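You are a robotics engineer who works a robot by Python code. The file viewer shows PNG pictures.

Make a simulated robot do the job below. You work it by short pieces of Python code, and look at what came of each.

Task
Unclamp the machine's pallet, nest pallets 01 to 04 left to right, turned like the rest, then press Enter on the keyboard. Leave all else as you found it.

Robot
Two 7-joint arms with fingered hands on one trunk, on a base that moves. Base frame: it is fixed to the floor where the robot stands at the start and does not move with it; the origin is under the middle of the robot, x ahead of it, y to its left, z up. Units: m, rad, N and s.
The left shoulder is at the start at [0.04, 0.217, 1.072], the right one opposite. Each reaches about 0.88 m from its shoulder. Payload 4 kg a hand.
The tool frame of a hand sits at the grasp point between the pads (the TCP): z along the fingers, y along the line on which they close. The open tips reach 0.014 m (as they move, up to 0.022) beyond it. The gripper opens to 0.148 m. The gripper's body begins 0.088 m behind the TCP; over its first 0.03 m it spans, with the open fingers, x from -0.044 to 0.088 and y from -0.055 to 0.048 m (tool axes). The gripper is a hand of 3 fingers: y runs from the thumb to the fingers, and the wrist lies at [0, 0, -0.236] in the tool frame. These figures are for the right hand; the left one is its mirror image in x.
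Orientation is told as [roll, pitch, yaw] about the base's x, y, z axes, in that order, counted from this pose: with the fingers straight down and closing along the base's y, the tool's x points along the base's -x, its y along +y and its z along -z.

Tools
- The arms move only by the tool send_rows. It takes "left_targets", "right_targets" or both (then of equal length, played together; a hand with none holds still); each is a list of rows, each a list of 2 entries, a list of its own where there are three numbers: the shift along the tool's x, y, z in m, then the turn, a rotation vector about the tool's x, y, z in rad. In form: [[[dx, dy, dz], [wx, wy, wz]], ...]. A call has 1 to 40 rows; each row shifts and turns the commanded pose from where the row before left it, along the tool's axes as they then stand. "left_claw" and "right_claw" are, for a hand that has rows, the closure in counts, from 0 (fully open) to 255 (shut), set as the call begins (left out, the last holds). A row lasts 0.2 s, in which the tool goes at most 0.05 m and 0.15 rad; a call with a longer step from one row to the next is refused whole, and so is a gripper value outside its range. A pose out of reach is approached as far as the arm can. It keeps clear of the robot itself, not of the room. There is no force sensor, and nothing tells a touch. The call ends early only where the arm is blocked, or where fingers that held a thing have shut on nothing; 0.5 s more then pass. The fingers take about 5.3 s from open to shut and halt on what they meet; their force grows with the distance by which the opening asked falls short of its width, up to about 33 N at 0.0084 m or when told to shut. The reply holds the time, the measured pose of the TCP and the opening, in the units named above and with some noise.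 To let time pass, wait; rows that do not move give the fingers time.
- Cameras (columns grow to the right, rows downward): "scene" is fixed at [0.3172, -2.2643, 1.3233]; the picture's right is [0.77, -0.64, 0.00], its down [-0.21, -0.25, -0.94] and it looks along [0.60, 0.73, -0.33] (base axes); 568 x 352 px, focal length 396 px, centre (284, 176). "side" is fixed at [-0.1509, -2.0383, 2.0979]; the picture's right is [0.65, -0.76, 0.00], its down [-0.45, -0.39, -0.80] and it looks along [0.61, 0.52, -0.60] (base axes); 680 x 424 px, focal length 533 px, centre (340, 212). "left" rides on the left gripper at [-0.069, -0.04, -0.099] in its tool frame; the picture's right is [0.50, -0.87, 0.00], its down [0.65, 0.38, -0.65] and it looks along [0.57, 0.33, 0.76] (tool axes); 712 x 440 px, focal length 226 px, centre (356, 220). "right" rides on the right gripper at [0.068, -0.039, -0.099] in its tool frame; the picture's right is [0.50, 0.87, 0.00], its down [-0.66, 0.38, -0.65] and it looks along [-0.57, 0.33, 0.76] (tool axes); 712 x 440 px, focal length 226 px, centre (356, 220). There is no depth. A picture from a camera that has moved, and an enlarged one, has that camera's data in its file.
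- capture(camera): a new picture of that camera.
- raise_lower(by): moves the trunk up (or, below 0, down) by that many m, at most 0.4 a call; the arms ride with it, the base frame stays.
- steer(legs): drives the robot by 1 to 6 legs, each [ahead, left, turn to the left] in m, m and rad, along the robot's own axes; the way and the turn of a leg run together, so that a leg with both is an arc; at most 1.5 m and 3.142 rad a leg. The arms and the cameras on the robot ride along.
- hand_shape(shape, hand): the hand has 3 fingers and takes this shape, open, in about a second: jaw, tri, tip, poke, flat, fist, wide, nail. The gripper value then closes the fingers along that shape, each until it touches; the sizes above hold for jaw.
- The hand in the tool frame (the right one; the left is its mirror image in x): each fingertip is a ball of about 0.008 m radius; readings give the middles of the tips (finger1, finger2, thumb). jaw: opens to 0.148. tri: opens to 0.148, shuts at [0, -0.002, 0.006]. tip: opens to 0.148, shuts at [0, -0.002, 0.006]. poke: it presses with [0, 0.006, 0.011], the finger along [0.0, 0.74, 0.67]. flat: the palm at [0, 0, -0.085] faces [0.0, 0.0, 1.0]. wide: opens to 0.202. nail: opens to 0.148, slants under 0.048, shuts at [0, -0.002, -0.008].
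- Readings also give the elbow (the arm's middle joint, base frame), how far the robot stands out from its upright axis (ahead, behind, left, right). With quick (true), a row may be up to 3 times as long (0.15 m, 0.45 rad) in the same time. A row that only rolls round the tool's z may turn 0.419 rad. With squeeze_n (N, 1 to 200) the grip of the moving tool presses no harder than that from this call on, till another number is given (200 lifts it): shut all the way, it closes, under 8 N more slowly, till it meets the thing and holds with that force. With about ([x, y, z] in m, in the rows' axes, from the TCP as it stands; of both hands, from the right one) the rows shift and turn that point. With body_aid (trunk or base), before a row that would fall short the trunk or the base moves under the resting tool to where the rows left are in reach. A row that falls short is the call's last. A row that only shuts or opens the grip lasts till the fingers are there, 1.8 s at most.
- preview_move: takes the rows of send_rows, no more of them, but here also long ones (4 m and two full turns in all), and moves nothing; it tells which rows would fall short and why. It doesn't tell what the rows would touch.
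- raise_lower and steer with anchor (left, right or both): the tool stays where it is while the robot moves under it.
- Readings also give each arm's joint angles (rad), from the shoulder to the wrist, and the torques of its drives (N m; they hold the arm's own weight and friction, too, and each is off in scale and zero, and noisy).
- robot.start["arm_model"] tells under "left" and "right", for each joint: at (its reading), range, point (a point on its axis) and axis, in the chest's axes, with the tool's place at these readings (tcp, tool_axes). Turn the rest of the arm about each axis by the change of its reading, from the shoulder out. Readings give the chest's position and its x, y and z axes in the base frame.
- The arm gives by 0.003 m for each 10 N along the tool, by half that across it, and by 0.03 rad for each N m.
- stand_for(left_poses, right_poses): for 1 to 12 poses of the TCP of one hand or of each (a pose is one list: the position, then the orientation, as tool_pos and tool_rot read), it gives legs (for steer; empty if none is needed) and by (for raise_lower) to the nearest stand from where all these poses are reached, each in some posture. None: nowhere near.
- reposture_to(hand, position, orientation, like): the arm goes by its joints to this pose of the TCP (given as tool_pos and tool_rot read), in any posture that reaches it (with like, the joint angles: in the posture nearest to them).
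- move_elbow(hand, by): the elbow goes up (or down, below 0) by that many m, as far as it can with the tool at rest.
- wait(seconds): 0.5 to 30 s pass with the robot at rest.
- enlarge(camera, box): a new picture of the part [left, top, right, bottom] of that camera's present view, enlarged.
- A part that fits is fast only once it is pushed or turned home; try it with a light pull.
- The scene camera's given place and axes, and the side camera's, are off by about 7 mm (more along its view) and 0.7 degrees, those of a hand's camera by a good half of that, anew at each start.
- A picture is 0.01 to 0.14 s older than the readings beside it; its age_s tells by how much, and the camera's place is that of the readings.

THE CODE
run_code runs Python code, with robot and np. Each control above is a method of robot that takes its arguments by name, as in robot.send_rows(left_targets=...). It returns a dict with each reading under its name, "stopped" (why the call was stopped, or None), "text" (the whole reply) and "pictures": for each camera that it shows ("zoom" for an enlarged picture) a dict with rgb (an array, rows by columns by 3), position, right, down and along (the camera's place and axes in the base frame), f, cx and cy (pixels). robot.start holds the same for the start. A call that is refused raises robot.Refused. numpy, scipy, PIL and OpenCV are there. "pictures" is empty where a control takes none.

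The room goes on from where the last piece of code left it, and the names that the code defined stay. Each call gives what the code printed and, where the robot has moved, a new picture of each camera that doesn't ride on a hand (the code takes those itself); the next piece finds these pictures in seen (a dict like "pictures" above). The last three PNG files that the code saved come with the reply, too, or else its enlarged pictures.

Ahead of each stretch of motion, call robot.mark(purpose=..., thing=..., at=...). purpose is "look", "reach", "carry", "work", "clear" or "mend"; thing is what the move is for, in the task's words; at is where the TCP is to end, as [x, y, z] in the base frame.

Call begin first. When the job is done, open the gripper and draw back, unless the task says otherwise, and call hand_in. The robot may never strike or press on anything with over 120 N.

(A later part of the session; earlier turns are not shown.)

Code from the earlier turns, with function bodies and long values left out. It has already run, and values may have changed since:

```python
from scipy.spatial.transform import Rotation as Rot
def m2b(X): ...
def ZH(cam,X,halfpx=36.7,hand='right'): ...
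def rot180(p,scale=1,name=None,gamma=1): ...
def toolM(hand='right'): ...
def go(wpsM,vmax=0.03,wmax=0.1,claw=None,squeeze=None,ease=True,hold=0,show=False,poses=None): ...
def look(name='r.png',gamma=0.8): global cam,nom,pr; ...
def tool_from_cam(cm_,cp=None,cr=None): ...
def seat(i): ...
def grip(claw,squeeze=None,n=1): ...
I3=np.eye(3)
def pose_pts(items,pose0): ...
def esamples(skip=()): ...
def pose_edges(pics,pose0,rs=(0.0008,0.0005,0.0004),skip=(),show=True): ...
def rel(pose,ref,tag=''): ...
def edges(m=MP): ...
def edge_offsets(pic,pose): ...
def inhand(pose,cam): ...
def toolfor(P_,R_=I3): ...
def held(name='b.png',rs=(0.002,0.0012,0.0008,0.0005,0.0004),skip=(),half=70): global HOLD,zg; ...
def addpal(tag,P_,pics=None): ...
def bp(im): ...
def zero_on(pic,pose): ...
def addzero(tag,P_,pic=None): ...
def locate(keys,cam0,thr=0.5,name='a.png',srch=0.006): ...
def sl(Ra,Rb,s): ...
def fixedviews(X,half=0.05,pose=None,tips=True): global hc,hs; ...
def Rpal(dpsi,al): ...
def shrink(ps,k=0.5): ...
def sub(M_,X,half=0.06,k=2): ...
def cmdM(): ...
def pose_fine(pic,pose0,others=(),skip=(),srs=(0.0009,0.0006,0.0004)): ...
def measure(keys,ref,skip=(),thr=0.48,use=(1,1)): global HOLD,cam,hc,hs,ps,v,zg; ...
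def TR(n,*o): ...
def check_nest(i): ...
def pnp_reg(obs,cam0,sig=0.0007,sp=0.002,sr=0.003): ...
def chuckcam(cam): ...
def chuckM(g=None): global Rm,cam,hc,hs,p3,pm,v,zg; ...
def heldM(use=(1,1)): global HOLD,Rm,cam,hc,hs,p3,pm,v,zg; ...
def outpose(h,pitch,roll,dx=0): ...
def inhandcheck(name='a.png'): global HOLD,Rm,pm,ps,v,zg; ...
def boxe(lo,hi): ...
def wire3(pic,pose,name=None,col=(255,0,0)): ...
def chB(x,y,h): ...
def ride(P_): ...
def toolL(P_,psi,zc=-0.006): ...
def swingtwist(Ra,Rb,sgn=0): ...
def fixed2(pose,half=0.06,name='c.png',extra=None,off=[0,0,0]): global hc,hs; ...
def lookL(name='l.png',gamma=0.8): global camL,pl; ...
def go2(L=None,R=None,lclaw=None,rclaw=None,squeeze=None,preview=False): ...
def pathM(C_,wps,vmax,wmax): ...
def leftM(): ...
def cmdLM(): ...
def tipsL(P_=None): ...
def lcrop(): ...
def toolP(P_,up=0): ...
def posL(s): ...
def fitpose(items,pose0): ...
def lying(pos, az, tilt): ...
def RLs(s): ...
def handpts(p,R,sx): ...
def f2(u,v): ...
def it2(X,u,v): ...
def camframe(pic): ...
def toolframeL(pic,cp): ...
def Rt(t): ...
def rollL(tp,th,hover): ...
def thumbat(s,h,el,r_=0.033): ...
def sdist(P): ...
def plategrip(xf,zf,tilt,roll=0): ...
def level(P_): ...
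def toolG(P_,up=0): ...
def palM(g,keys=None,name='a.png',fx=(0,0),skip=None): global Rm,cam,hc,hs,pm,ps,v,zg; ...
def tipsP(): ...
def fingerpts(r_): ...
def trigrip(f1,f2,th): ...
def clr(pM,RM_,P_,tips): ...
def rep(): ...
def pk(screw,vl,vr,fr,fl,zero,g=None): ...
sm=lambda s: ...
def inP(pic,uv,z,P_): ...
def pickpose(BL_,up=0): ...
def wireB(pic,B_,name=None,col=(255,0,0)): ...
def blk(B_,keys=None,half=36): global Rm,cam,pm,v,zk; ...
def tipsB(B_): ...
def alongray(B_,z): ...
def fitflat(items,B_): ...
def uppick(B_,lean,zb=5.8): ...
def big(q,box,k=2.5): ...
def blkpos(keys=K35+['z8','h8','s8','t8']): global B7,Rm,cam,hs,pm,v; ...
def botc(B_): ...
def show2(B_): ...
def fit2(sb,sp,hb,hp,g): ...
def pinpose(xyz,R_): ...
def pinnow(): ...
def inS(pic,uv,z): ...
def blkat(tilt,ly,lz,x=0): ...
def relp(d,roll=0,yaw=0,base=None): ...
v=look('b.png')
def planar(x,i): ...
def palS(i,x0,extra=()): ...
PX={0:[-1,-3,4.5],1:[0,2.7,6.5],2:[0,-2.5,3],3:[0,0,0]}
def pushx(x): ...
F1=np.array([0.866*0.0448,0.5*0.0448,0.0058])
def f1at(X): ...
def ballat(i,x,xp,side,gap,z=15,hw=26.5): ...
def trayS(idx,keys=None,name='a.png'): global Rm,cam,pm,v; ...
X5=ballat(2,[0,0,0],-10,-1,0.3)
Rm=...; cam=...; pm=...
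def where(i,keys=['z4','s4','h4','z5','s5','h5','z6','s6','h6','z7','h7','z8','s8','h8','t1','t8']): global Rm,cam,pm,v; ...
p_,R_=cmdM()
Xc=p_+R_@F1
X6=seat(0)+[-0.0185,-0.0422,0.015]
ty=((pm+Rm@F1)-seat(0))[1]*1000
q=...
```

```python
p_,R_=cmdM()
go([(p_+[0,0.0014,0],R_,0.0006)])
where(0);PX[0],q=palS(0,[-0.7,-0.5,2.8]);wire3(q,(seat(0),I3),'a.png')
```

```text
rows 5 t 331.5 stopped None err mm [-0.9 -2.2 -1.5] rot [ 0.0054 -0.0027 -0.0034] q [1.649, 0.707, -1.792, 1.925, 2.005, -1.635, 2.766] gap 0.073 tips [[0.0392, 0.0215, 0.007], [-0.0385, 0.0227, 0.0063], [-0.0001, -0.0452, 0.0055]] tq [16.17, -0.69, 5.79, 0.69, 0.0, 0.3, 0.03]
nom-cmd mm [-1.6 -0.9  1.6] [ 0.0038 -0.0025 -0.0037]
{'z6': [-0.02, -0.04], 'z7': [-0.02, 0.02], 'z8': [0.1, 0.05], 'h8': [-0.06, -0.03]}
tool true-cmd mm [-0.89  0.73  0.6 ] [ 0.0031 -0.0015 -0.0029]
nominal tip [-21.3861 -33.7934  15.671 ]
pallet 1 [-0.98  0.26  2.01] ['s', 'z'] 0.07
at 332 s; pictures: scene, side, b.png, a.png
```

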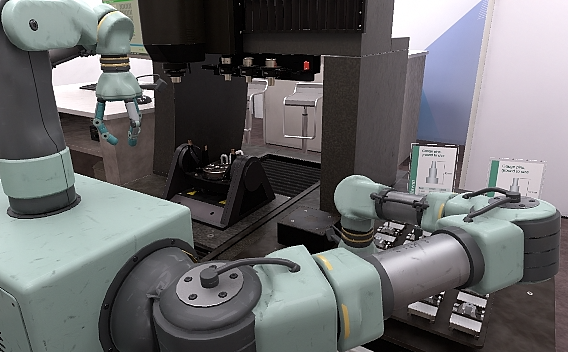

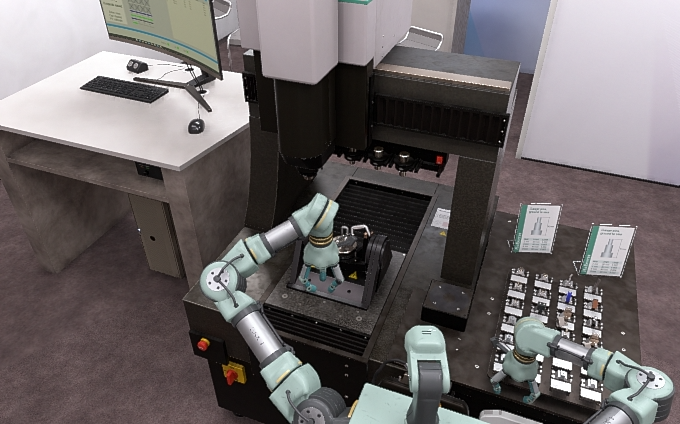

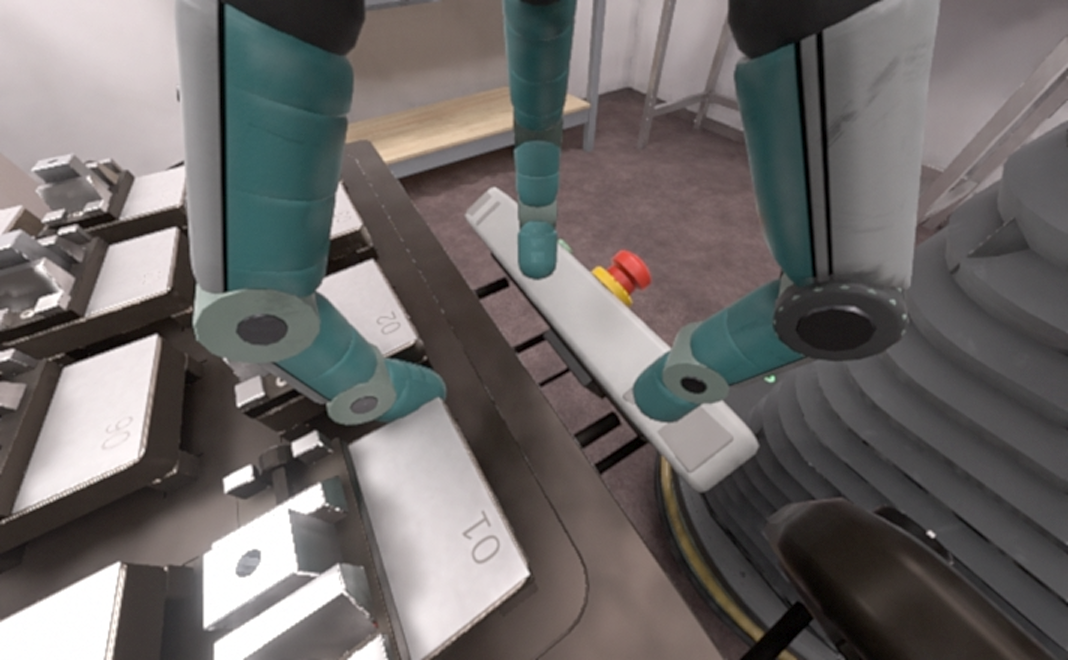

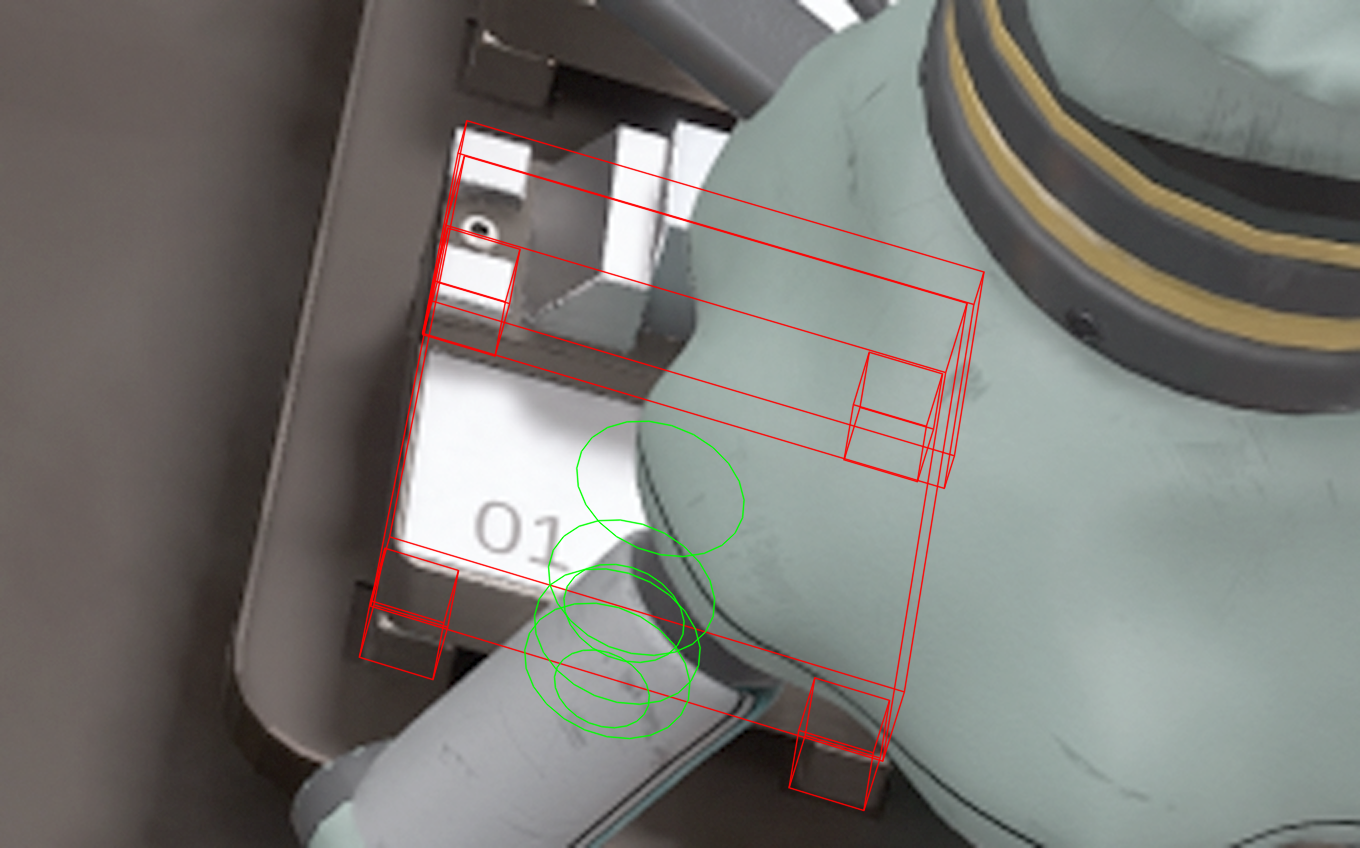

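```python
X7=seat(1)+[0.0205,0.041,0.015]
robot.mark(purpose='mend',thing='pallet 02',at=m2b(f1at(X7)[0]).tolist())
go([f1at(seat(0)+[-0.019,-0.0398,0.015])+(0.003,),f1at(X7)+(0.008,),f1at(X7+[0,-0.0055,0])+(0.0012,)])
where(1)
def palH(i,x0):
    g=planar(x0,i);zz_=rot180(ZH(cam,g[0]+[0,0,0.02],75),2,None,0.7);x,q=palS(i,x0,(zz_,));wire3(zz_,(seat(i),I3),'a.png');wire3(q,(seat(i),I3),'c.png');return x
PX[1]=palH(1,[0.1,1.5,1.5])
```

```text
rows 14 t 334.4 stopped None err mm [ 0.2 -0.5 -0.4] rot [ 0.0058 -0.0013 -0.0013] q [1.63, 0.672, -1.77, 1.749, 2.032, -1.641, 2.623] gap 0.0735 tips [[0.04, 0.0212, 0.0069], [-0.0385, 0.0227, 0.0063], [-0.0001, -0.0452, 0.0055]] tq [16.92, 1.23, 6.39, -0.35, -0.02, -0.18, 0.04]
nom-cmd mm [0.1 0.2 0.7] [ 0.0042 -0.0034 -0.0007]
{'z4': [-0.06, 0.04], 'z6': [-0.1, -0.01], 's6': [0.14, 0.24], 'h6': [-0.07, -0.1], 'h7': [0.08, -0.18], 'h8': [0.01, 0.03]}
tool true-cmd mm [-0.12  2.23 -0.18] [ 0.0035 -0.0022 -0.0003]
nominal tip [20.3829 37.7255 14.9166]
pallet 2 [0.32 2.5  2.81] ['z', 's', 'z'] 0.14
at 334 s; pictures: scene, side, b.png, a.png, c.png
```

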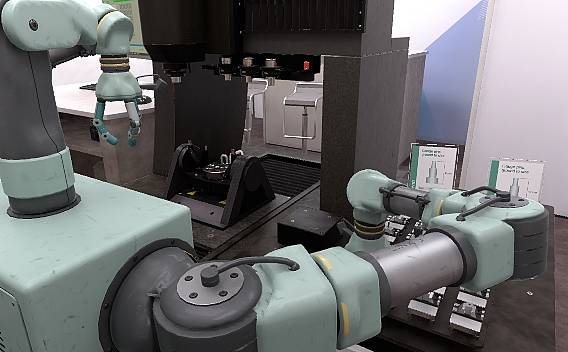

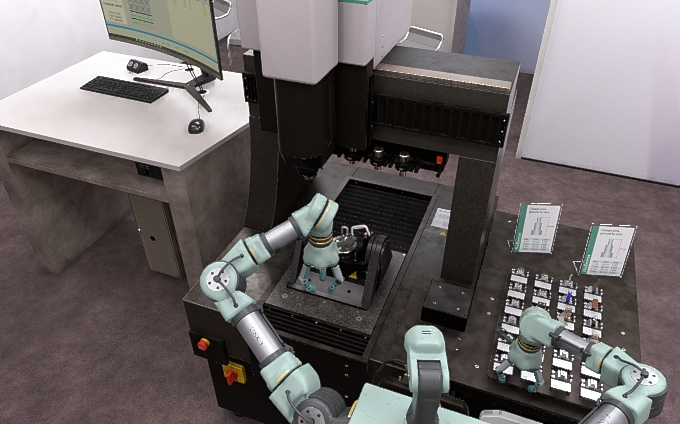

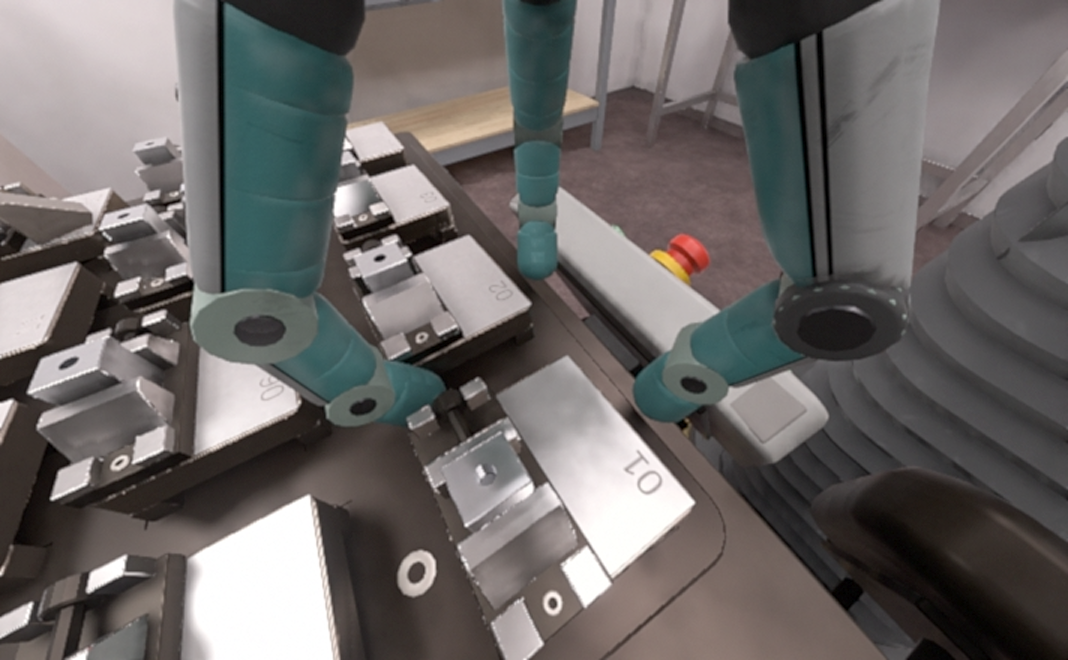

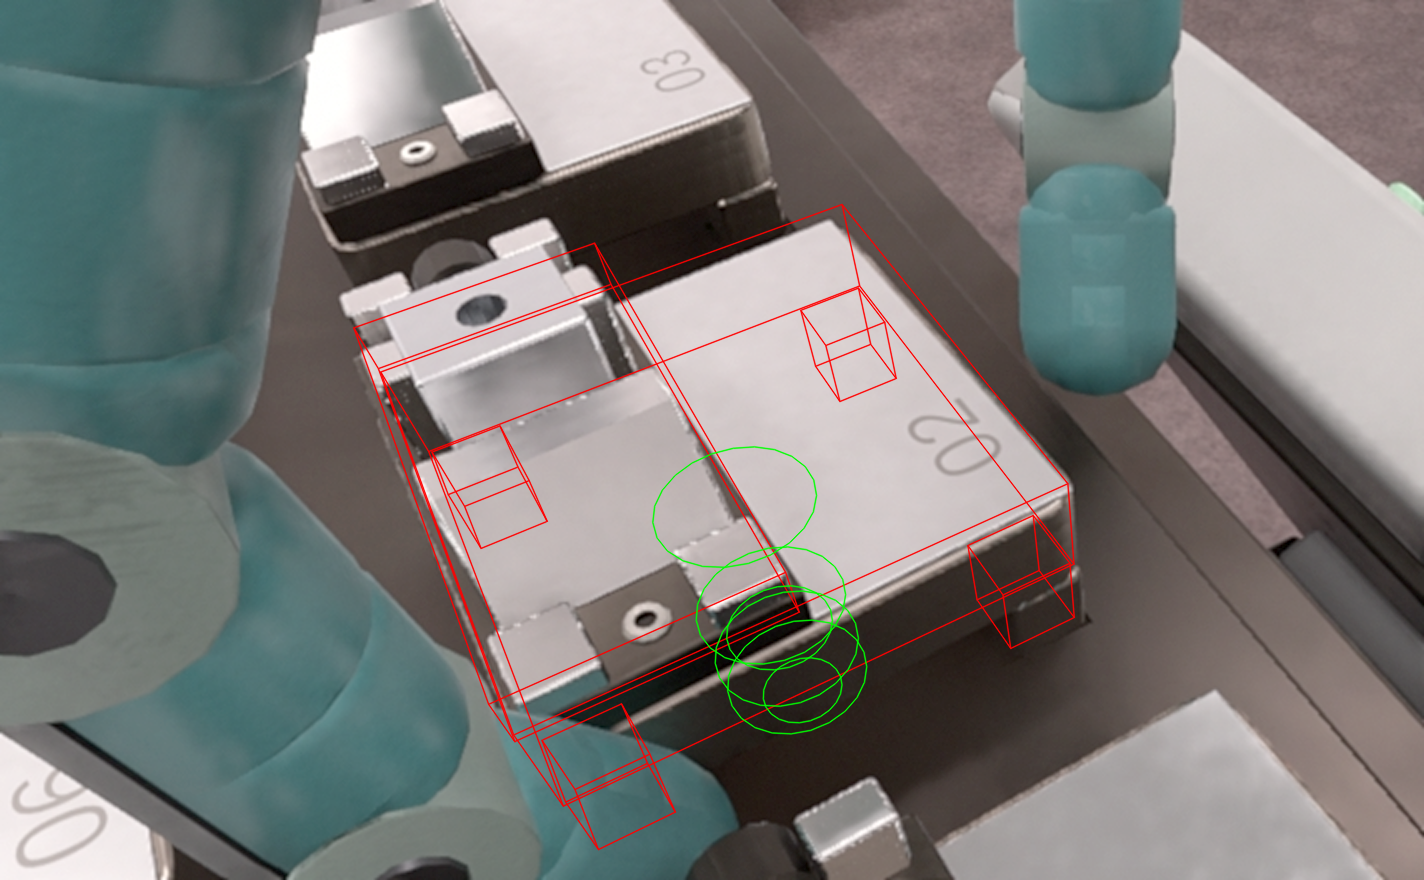

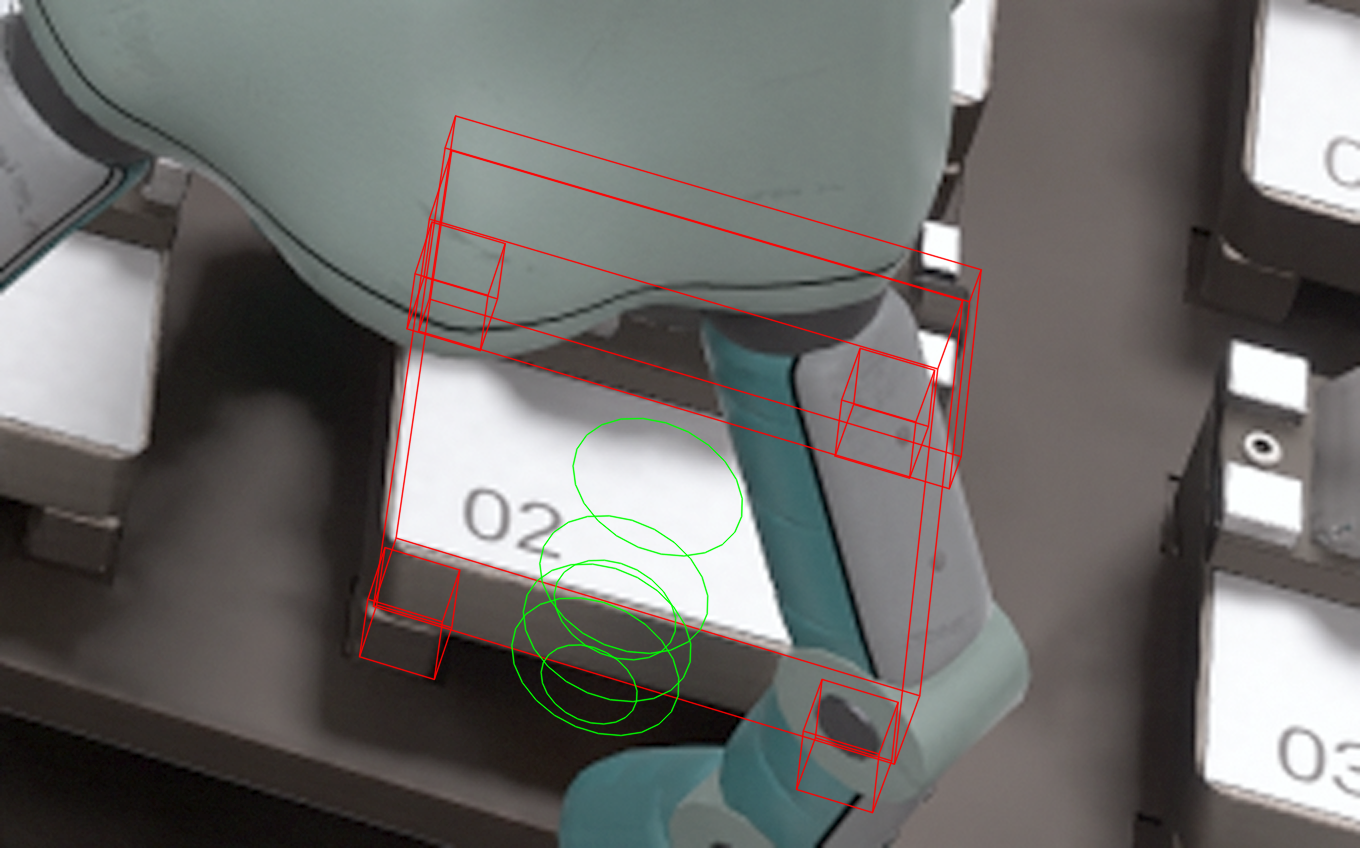

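```python
p_,R_=cmdM()
go([(p_+[0.0003,-0.0018,0],R_,0.0006)])
where(1);PX[1]=palH(1,[0.1,0.7,0.8])
```

```text
rows 6 t 335.7 stopped None err mm [-0.7 -0.4  0.3] rot [ 0.004  -0.0023 -0.0014] q [1.632, 0.679, -1.77, 1.752, 2.032, -1.642, 2.62] gap 0.0735 tips [[0.039, 0.0227, 0.0058], [-0.0385, 0.0227, 0.0063], [-0.0001, -0.0452, 0.0055]] tq [16.76, 0.99, 5.67, 0.2, -0.02, -0.11, 0.13]
nom-cmd mm [-2.1  0.5 -0. ] [ 0.0035 -0.0016 -0.0005]
{'z4': [-0.07, 0.02], 'z6': [-0.08, -0.02], 's6': [0.13, 0.24], 'h6': [-0.07, -0.08], 'h7': [0.08, -0.16], 'h8': [0.01, 0.04]}
tool true-cmd mm [-1.04  1.44  0.14] [ 0.003  -0.0018 -0.0006]
nominal tip [19.7655 35.1201 15.2256]
pallet 2 [ 0.2  -0.38  0.03] ['z', 's', 'z'] 0.11
at 336 s; pictures: scene, side, b.png, a.png, c.png
```

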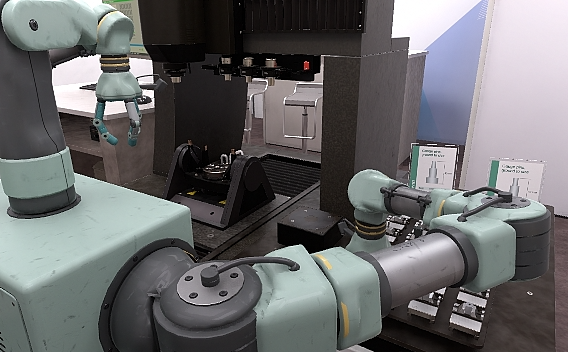

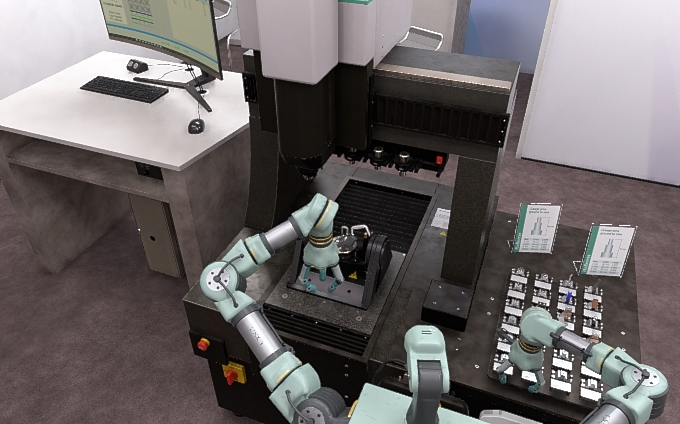

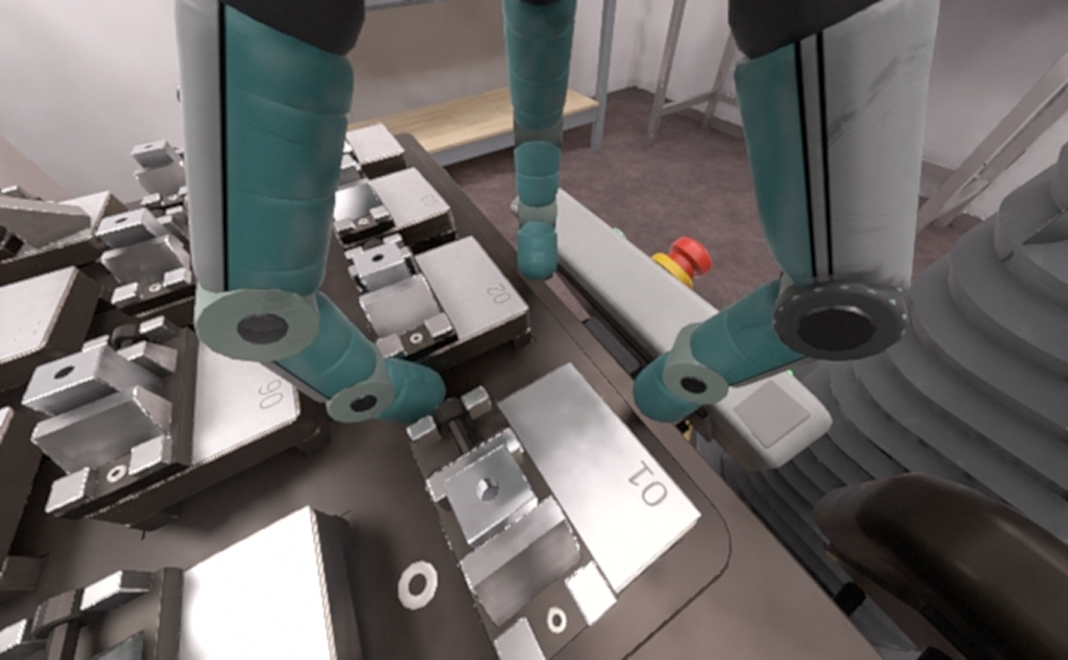

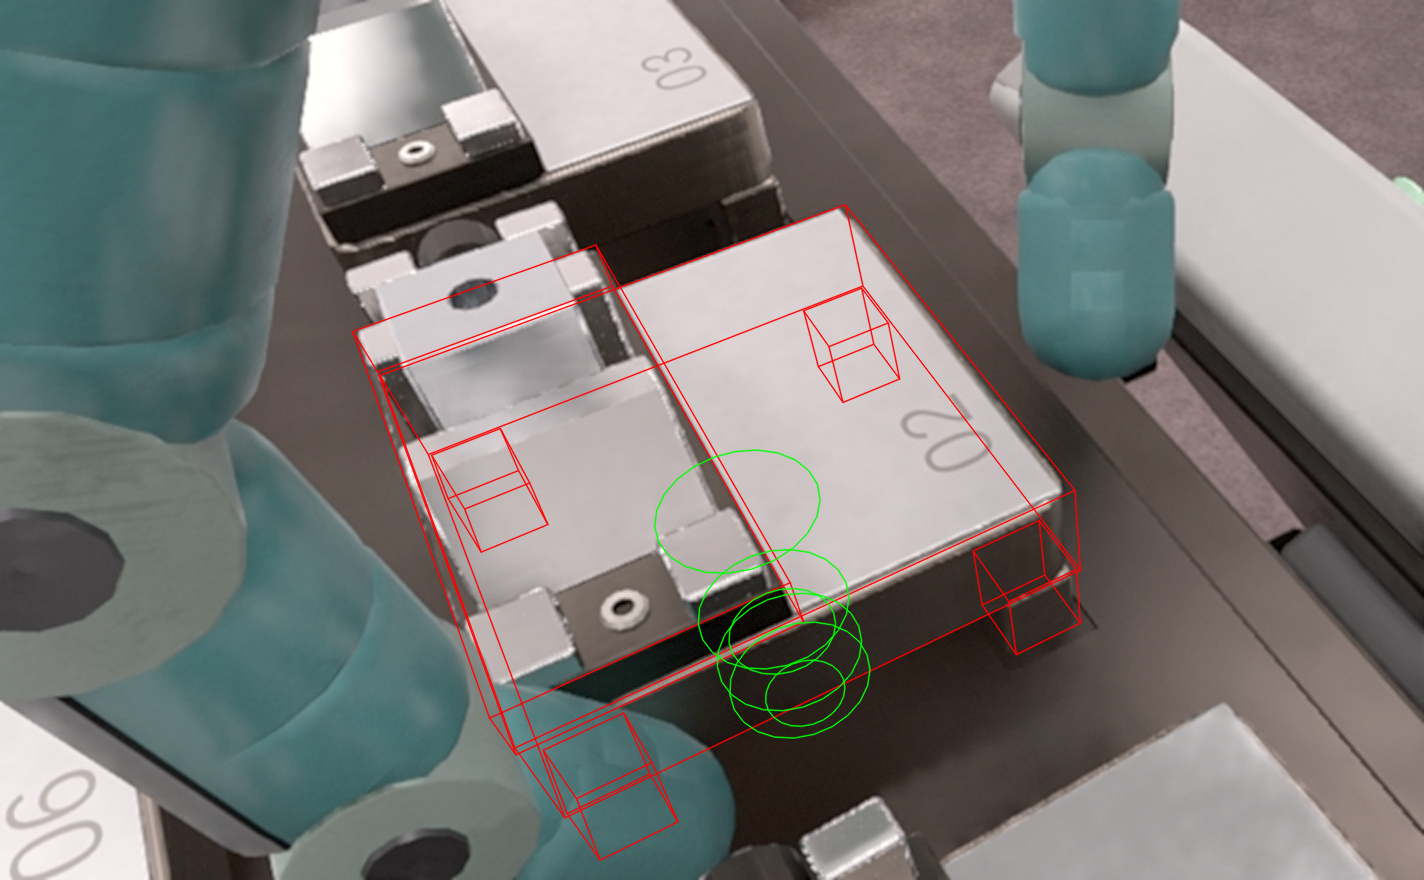

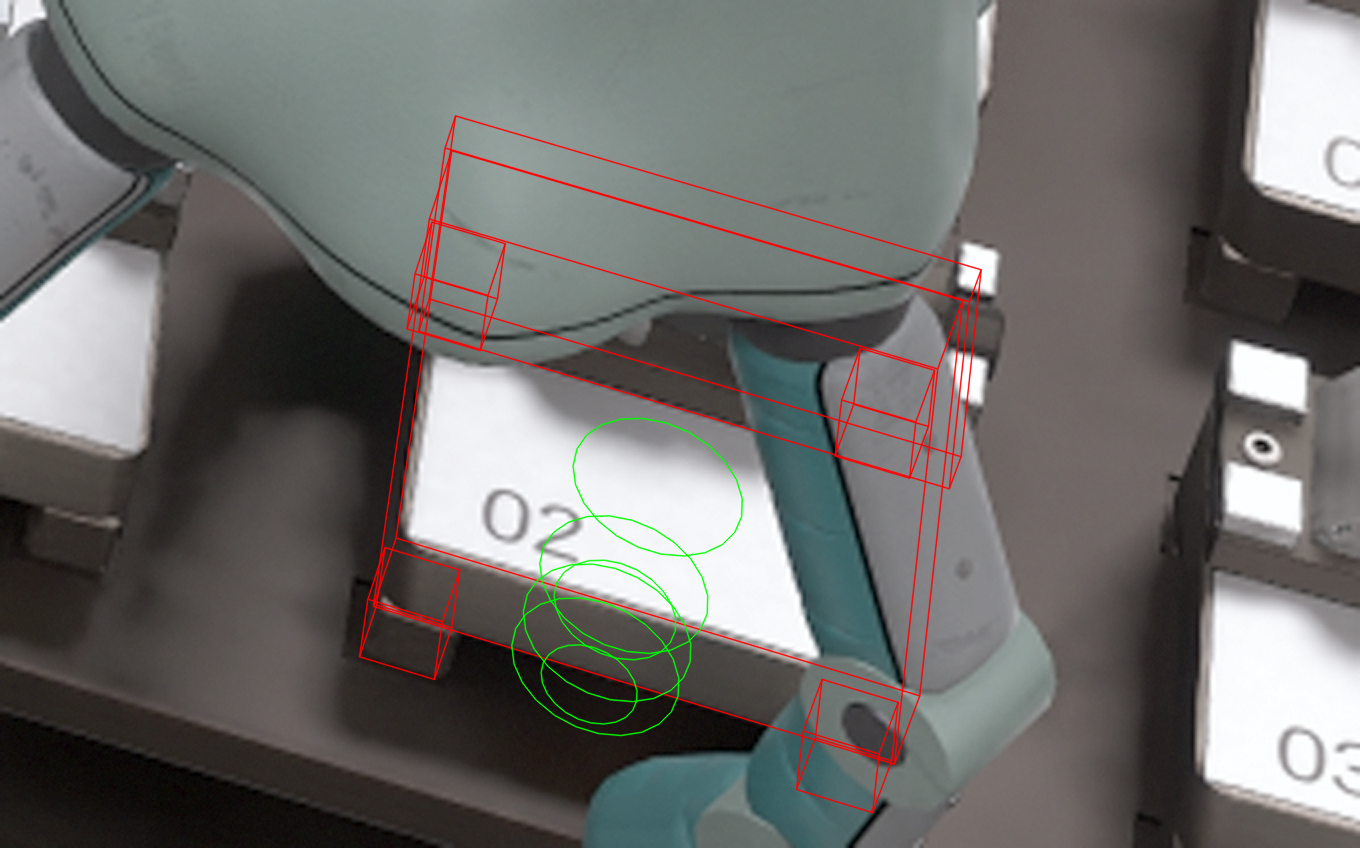

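```python
X8=seat(0)+[-0.0365,0.0195,0.015]
robot.mark(purpose='mend',thing='pallet 01',at=m2b(f1at(X8)[0]).tolist())
go([f1at(seat(1)+[0.019,0.039,0.016])+(0.003,),f1at(seat(1)+[-0.012,0.039,0.03])+(0.012,),f1at(seat(1)+[-0.046,0.042,0.036])+(0.018,),f1at(X8+[-0.012,-0.004,0.012])+(0.02,),f1at(X8+[-0.006,0,0])+(0.006,),f1at(X8)+(0.0015,)])
where(0);PX[0]=palH(0,PX[0]);PX[1],_=palS(1,PX[1])
```

```text
rows 18 t 339.9 stopped None err mm [-1.4 -2.1 -0.1] rot [ 0.006  -0.0058 -0.0004] q [1.676, 0.579, -1.827, 1.963, 1.99, -1.597, 2.911] gap 0.0728 tips [[0.0387, 0.0224, 0.0064], [-0.0385, 0.0227, 0.0063], [-0.0001, -0.0452, 0.0055]] tq [15.78, -0.54, 5.11, -1.14, -0.16, -0.05, -0.03]
nom-cmd mm [-2.   0.3  0. ] [ 0.0036 -0.005  -0.0022]
{'z6': [-0.02, -0.05], 'z7': [-0.01, 0.05], 'z8': [0.09, 0.03], 'h8': [-0.05, -0.03]}
tool true-cmd mm [-1.37  1.12 -0.16] [ 0.0022 -0.0041 -0.0015]
nominal tip [-37.857   20.5578  15.0278]
pallet 1 [-0.98  0.26  2.01] [] None
pallet 2 [-0.04 -0.67 -0.61] ['s', 'z'] 0.11
at 340 s; pictures: scene, side, b.png, a.png, c.png
```

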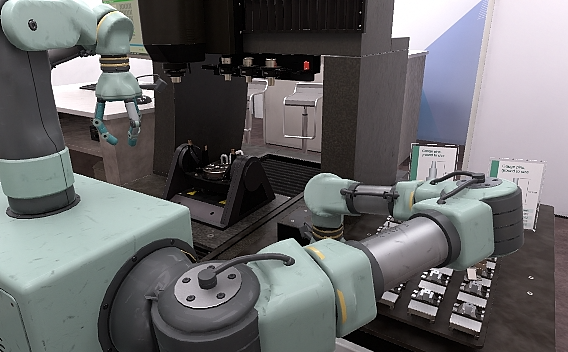

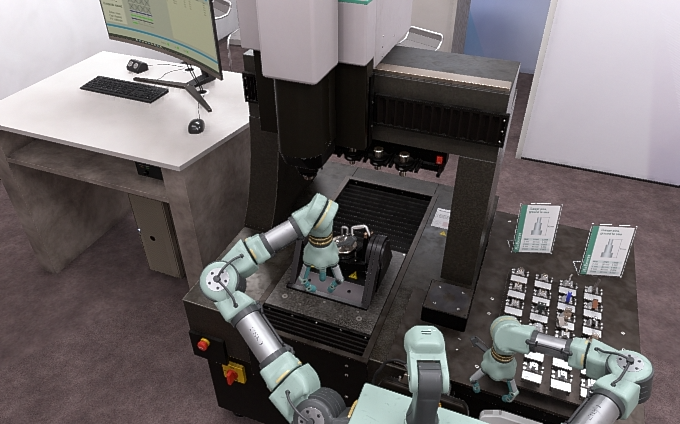

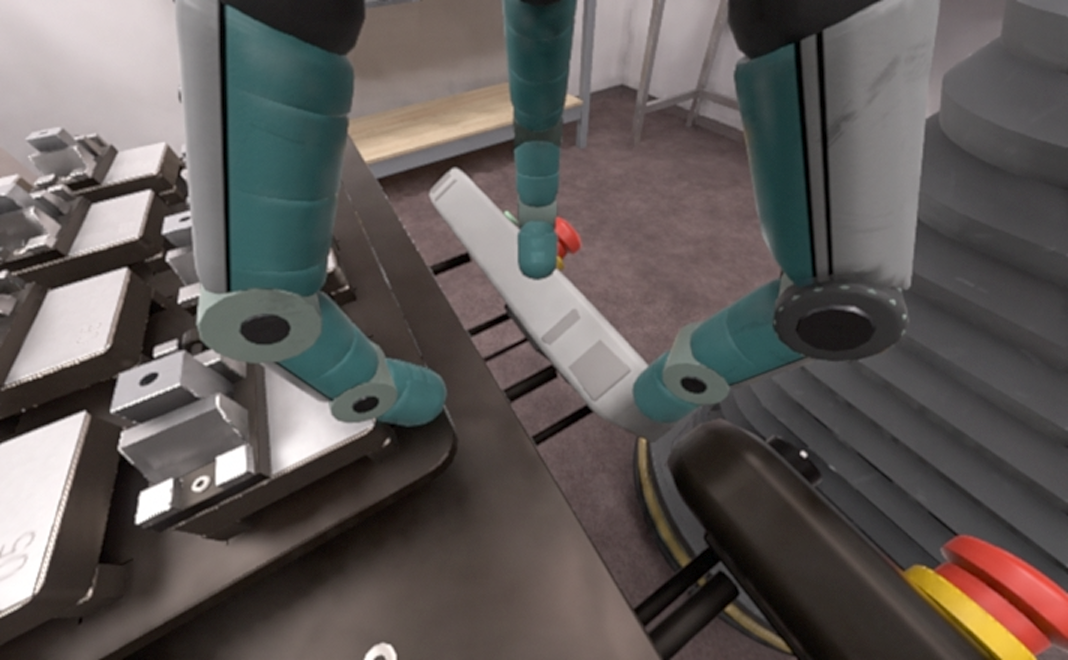

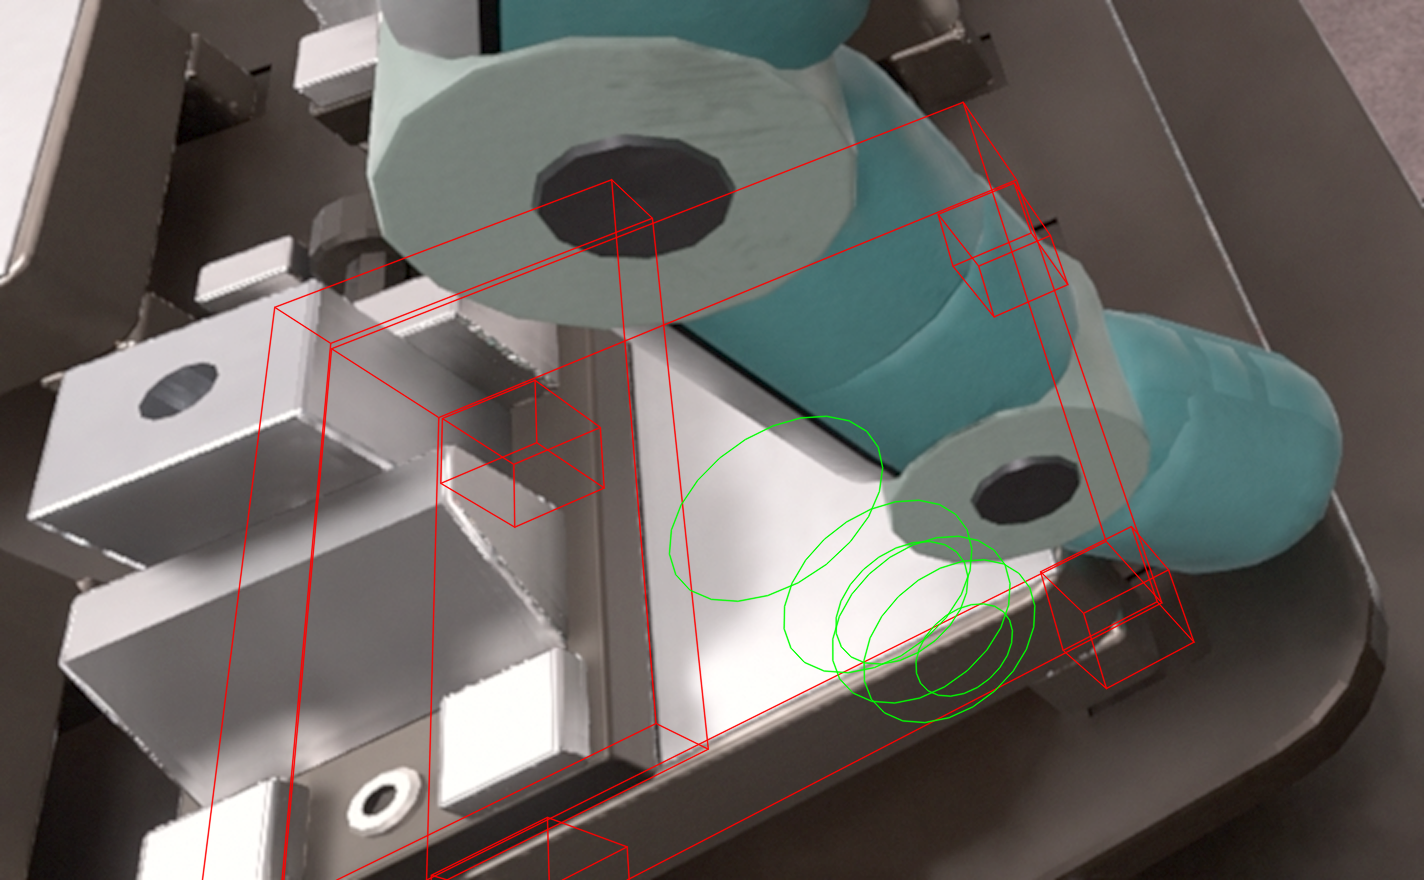

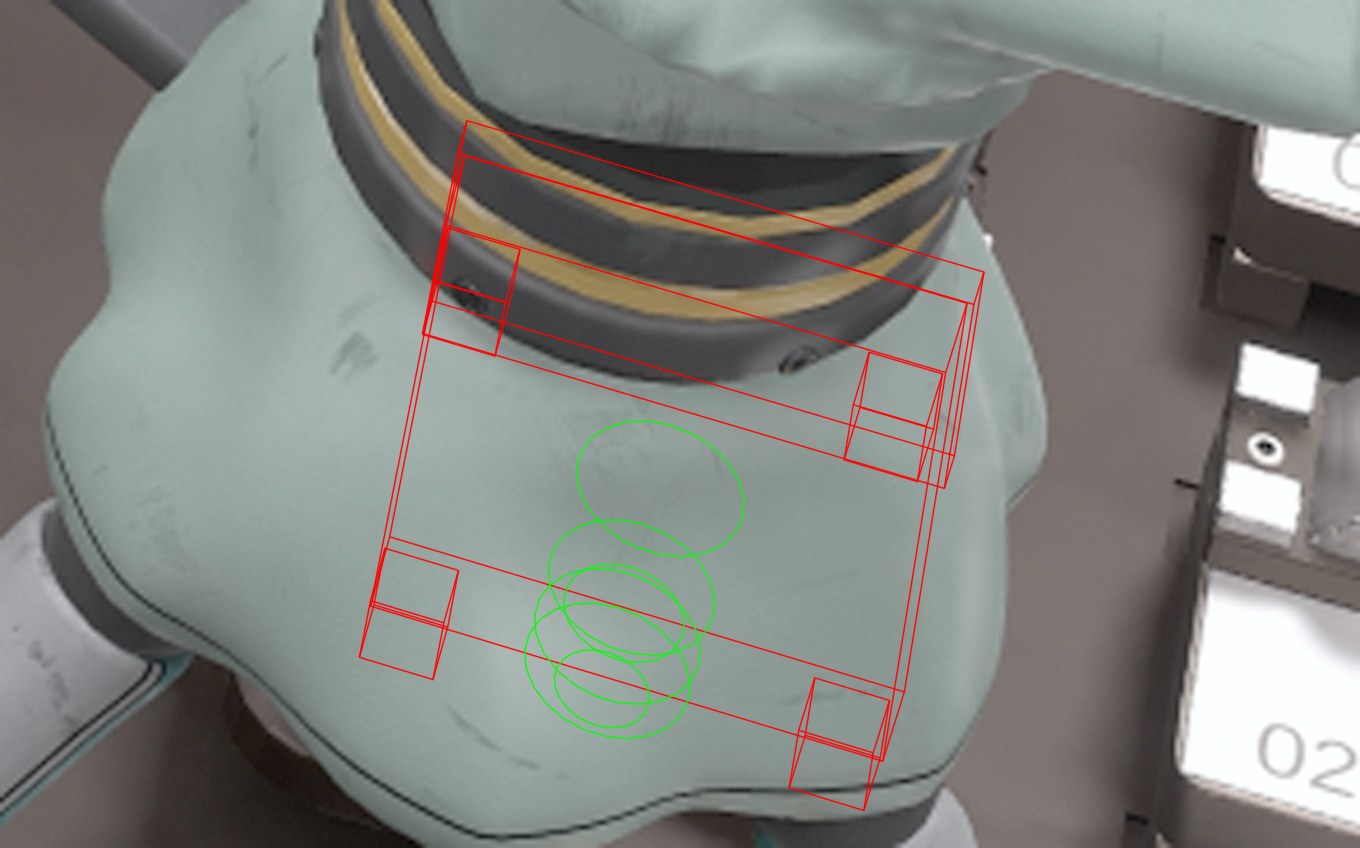

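```python
print(PX, X8, F1)
print(toolM(), cmdM())
```

```text
{0: array([-0.9818,  0.264 ,  2.0122]), 1: array([-0.0361, -0.6677, -0.6108]), 2: array([0.2734, 0.0007, 1.3765]), 3: array([-0.1656, -0.2421, -0.2075])} [-0.0305  0.0141  0.793 ] [0.0388 0.0224 0.0058]
(array([-0.0769,  0.012 ,  0.7964]), array([[ 0.8648,  0.4988,  0.0581],
       [ 0.4993, -0.8664,  0.006 ],
       [ 0.0534,  0.0238, -0.9983]])) (array([-0.0755,  0.0141,  0.7964]), array([[ 0.8648,  0.4993,  0.0523],
       [ 0.5   , -0.866 , -0.    ],
       [ 0.0453,  0.0262, -0.9986]]))
at 340 s; pictures: none, as the robot has not moved
```

```python
where(0)
x=palH(0,[2.3,0.3,-1.5])
```

```text
nom-cmd mm [-2.   0.3  0. ] [ 0.0036 -0.005  -0.0022]
{'z6': [-0.02, -0.05], 'z7': [-0.01, 0.05], 'z8': [0.09, 0.03], 'h8': [-0.05, -0.03]}
tool true-cmd mm [-1.37  1.12 -0.16] [ 0.0022 -0.0041 -0.0015]
nominal tip [-37.8593  20.56    15.029 ]
pallet 1 [ 2.23  0.8  -1.35] ['s'] 0.0
at 340 s; pictures: b.png, a.png, c.png
```

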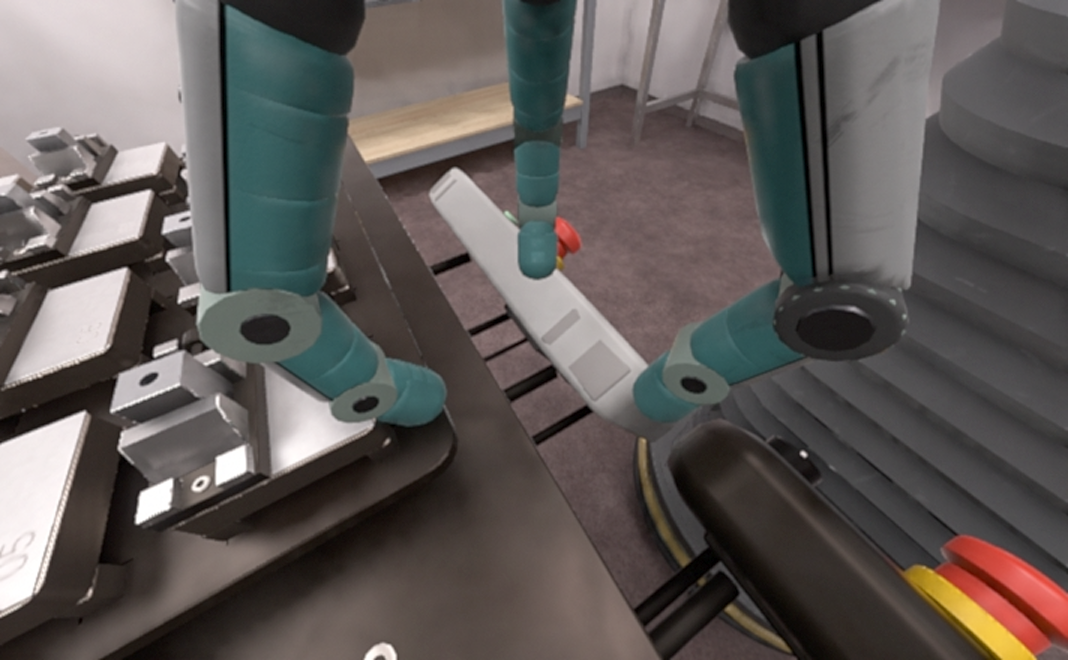

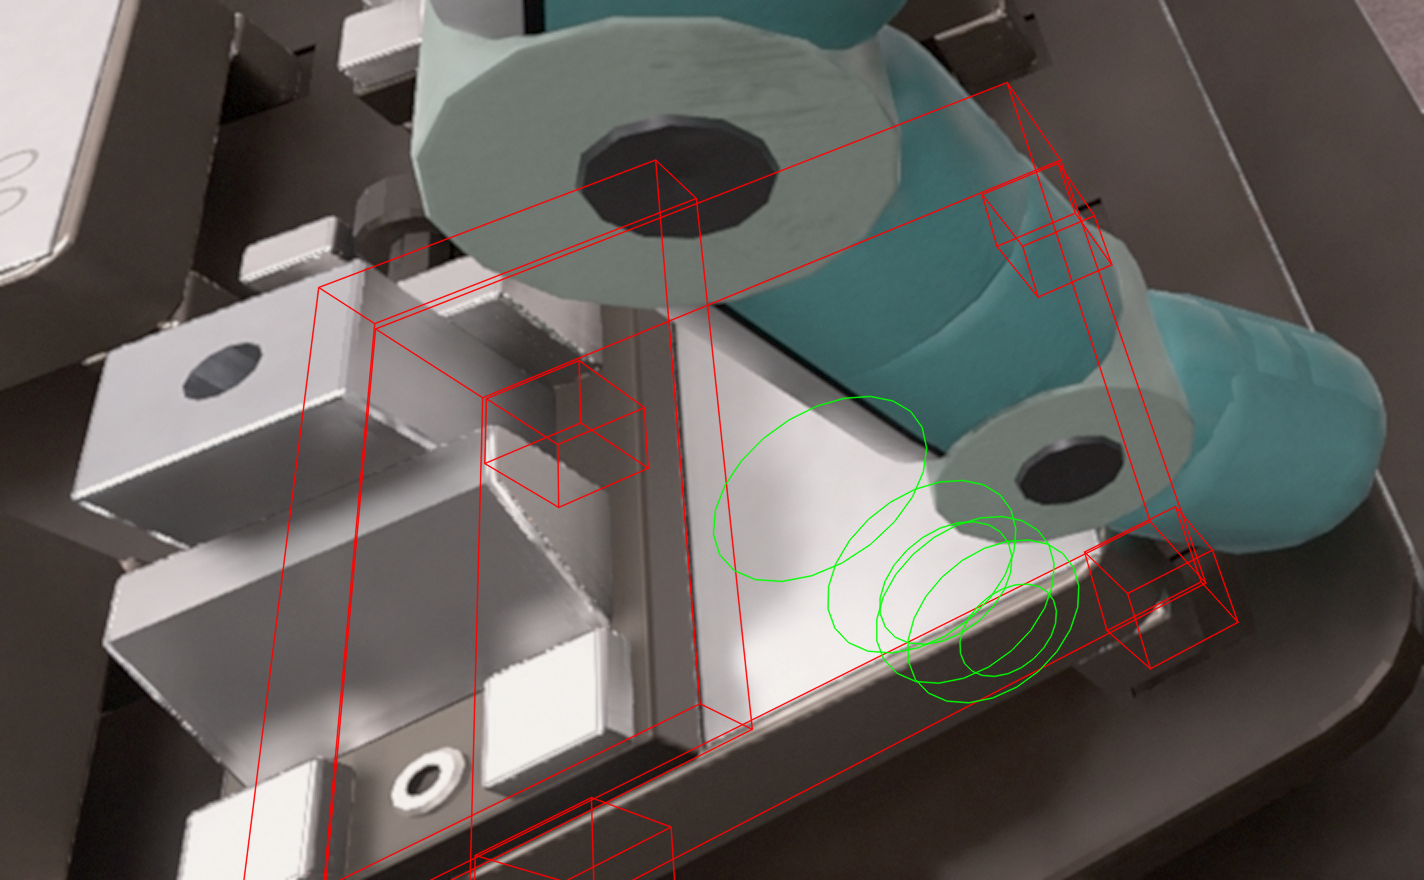

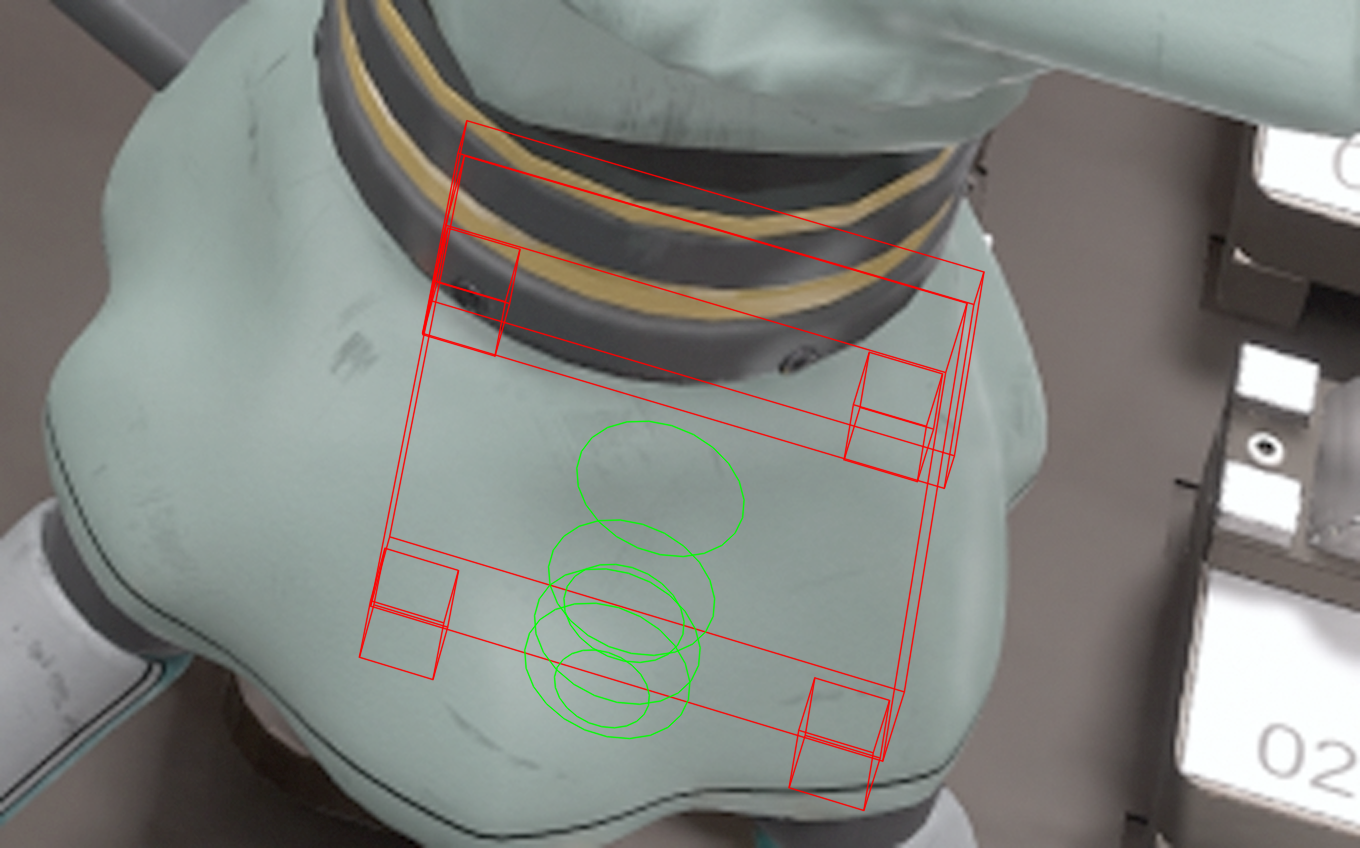

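```python
zz_=rot180(ZH(cam,planar([2.3,0.3,-1.5],0)[0]+[0,0,0.02],75),2,None,0.7)
G=fitflat([(zz_,(13.7,23.1,26.5),(427,779)),(zz_,(13.95,0,43.5),(222,371)),(zz_,(1.2,26.5,20.8),(705,747))],(seat(0),I3))
print((G[0]-seat(0))*1000,np.degrees(Rot.from_matrix(G[1]).as_rotvec()))
wire3(zz_,G,'a.png')
z2=rot180(ZH(cam,seat(0)+[-0.02,0.025,0.0],30),2,'b.png',0.6)
z3=rot180(ZH(cam,seat(0)+[0.02,0.025,0.0],40),2,'c.png',0.6)
```

```text
res [ 1. -0.  0.  1. -1.  0.]
[2.9177 0.2303 0.    ] [ 0.      0.     -0.2031]
at 340 s; pictures: a.png, b.png, c.png
```

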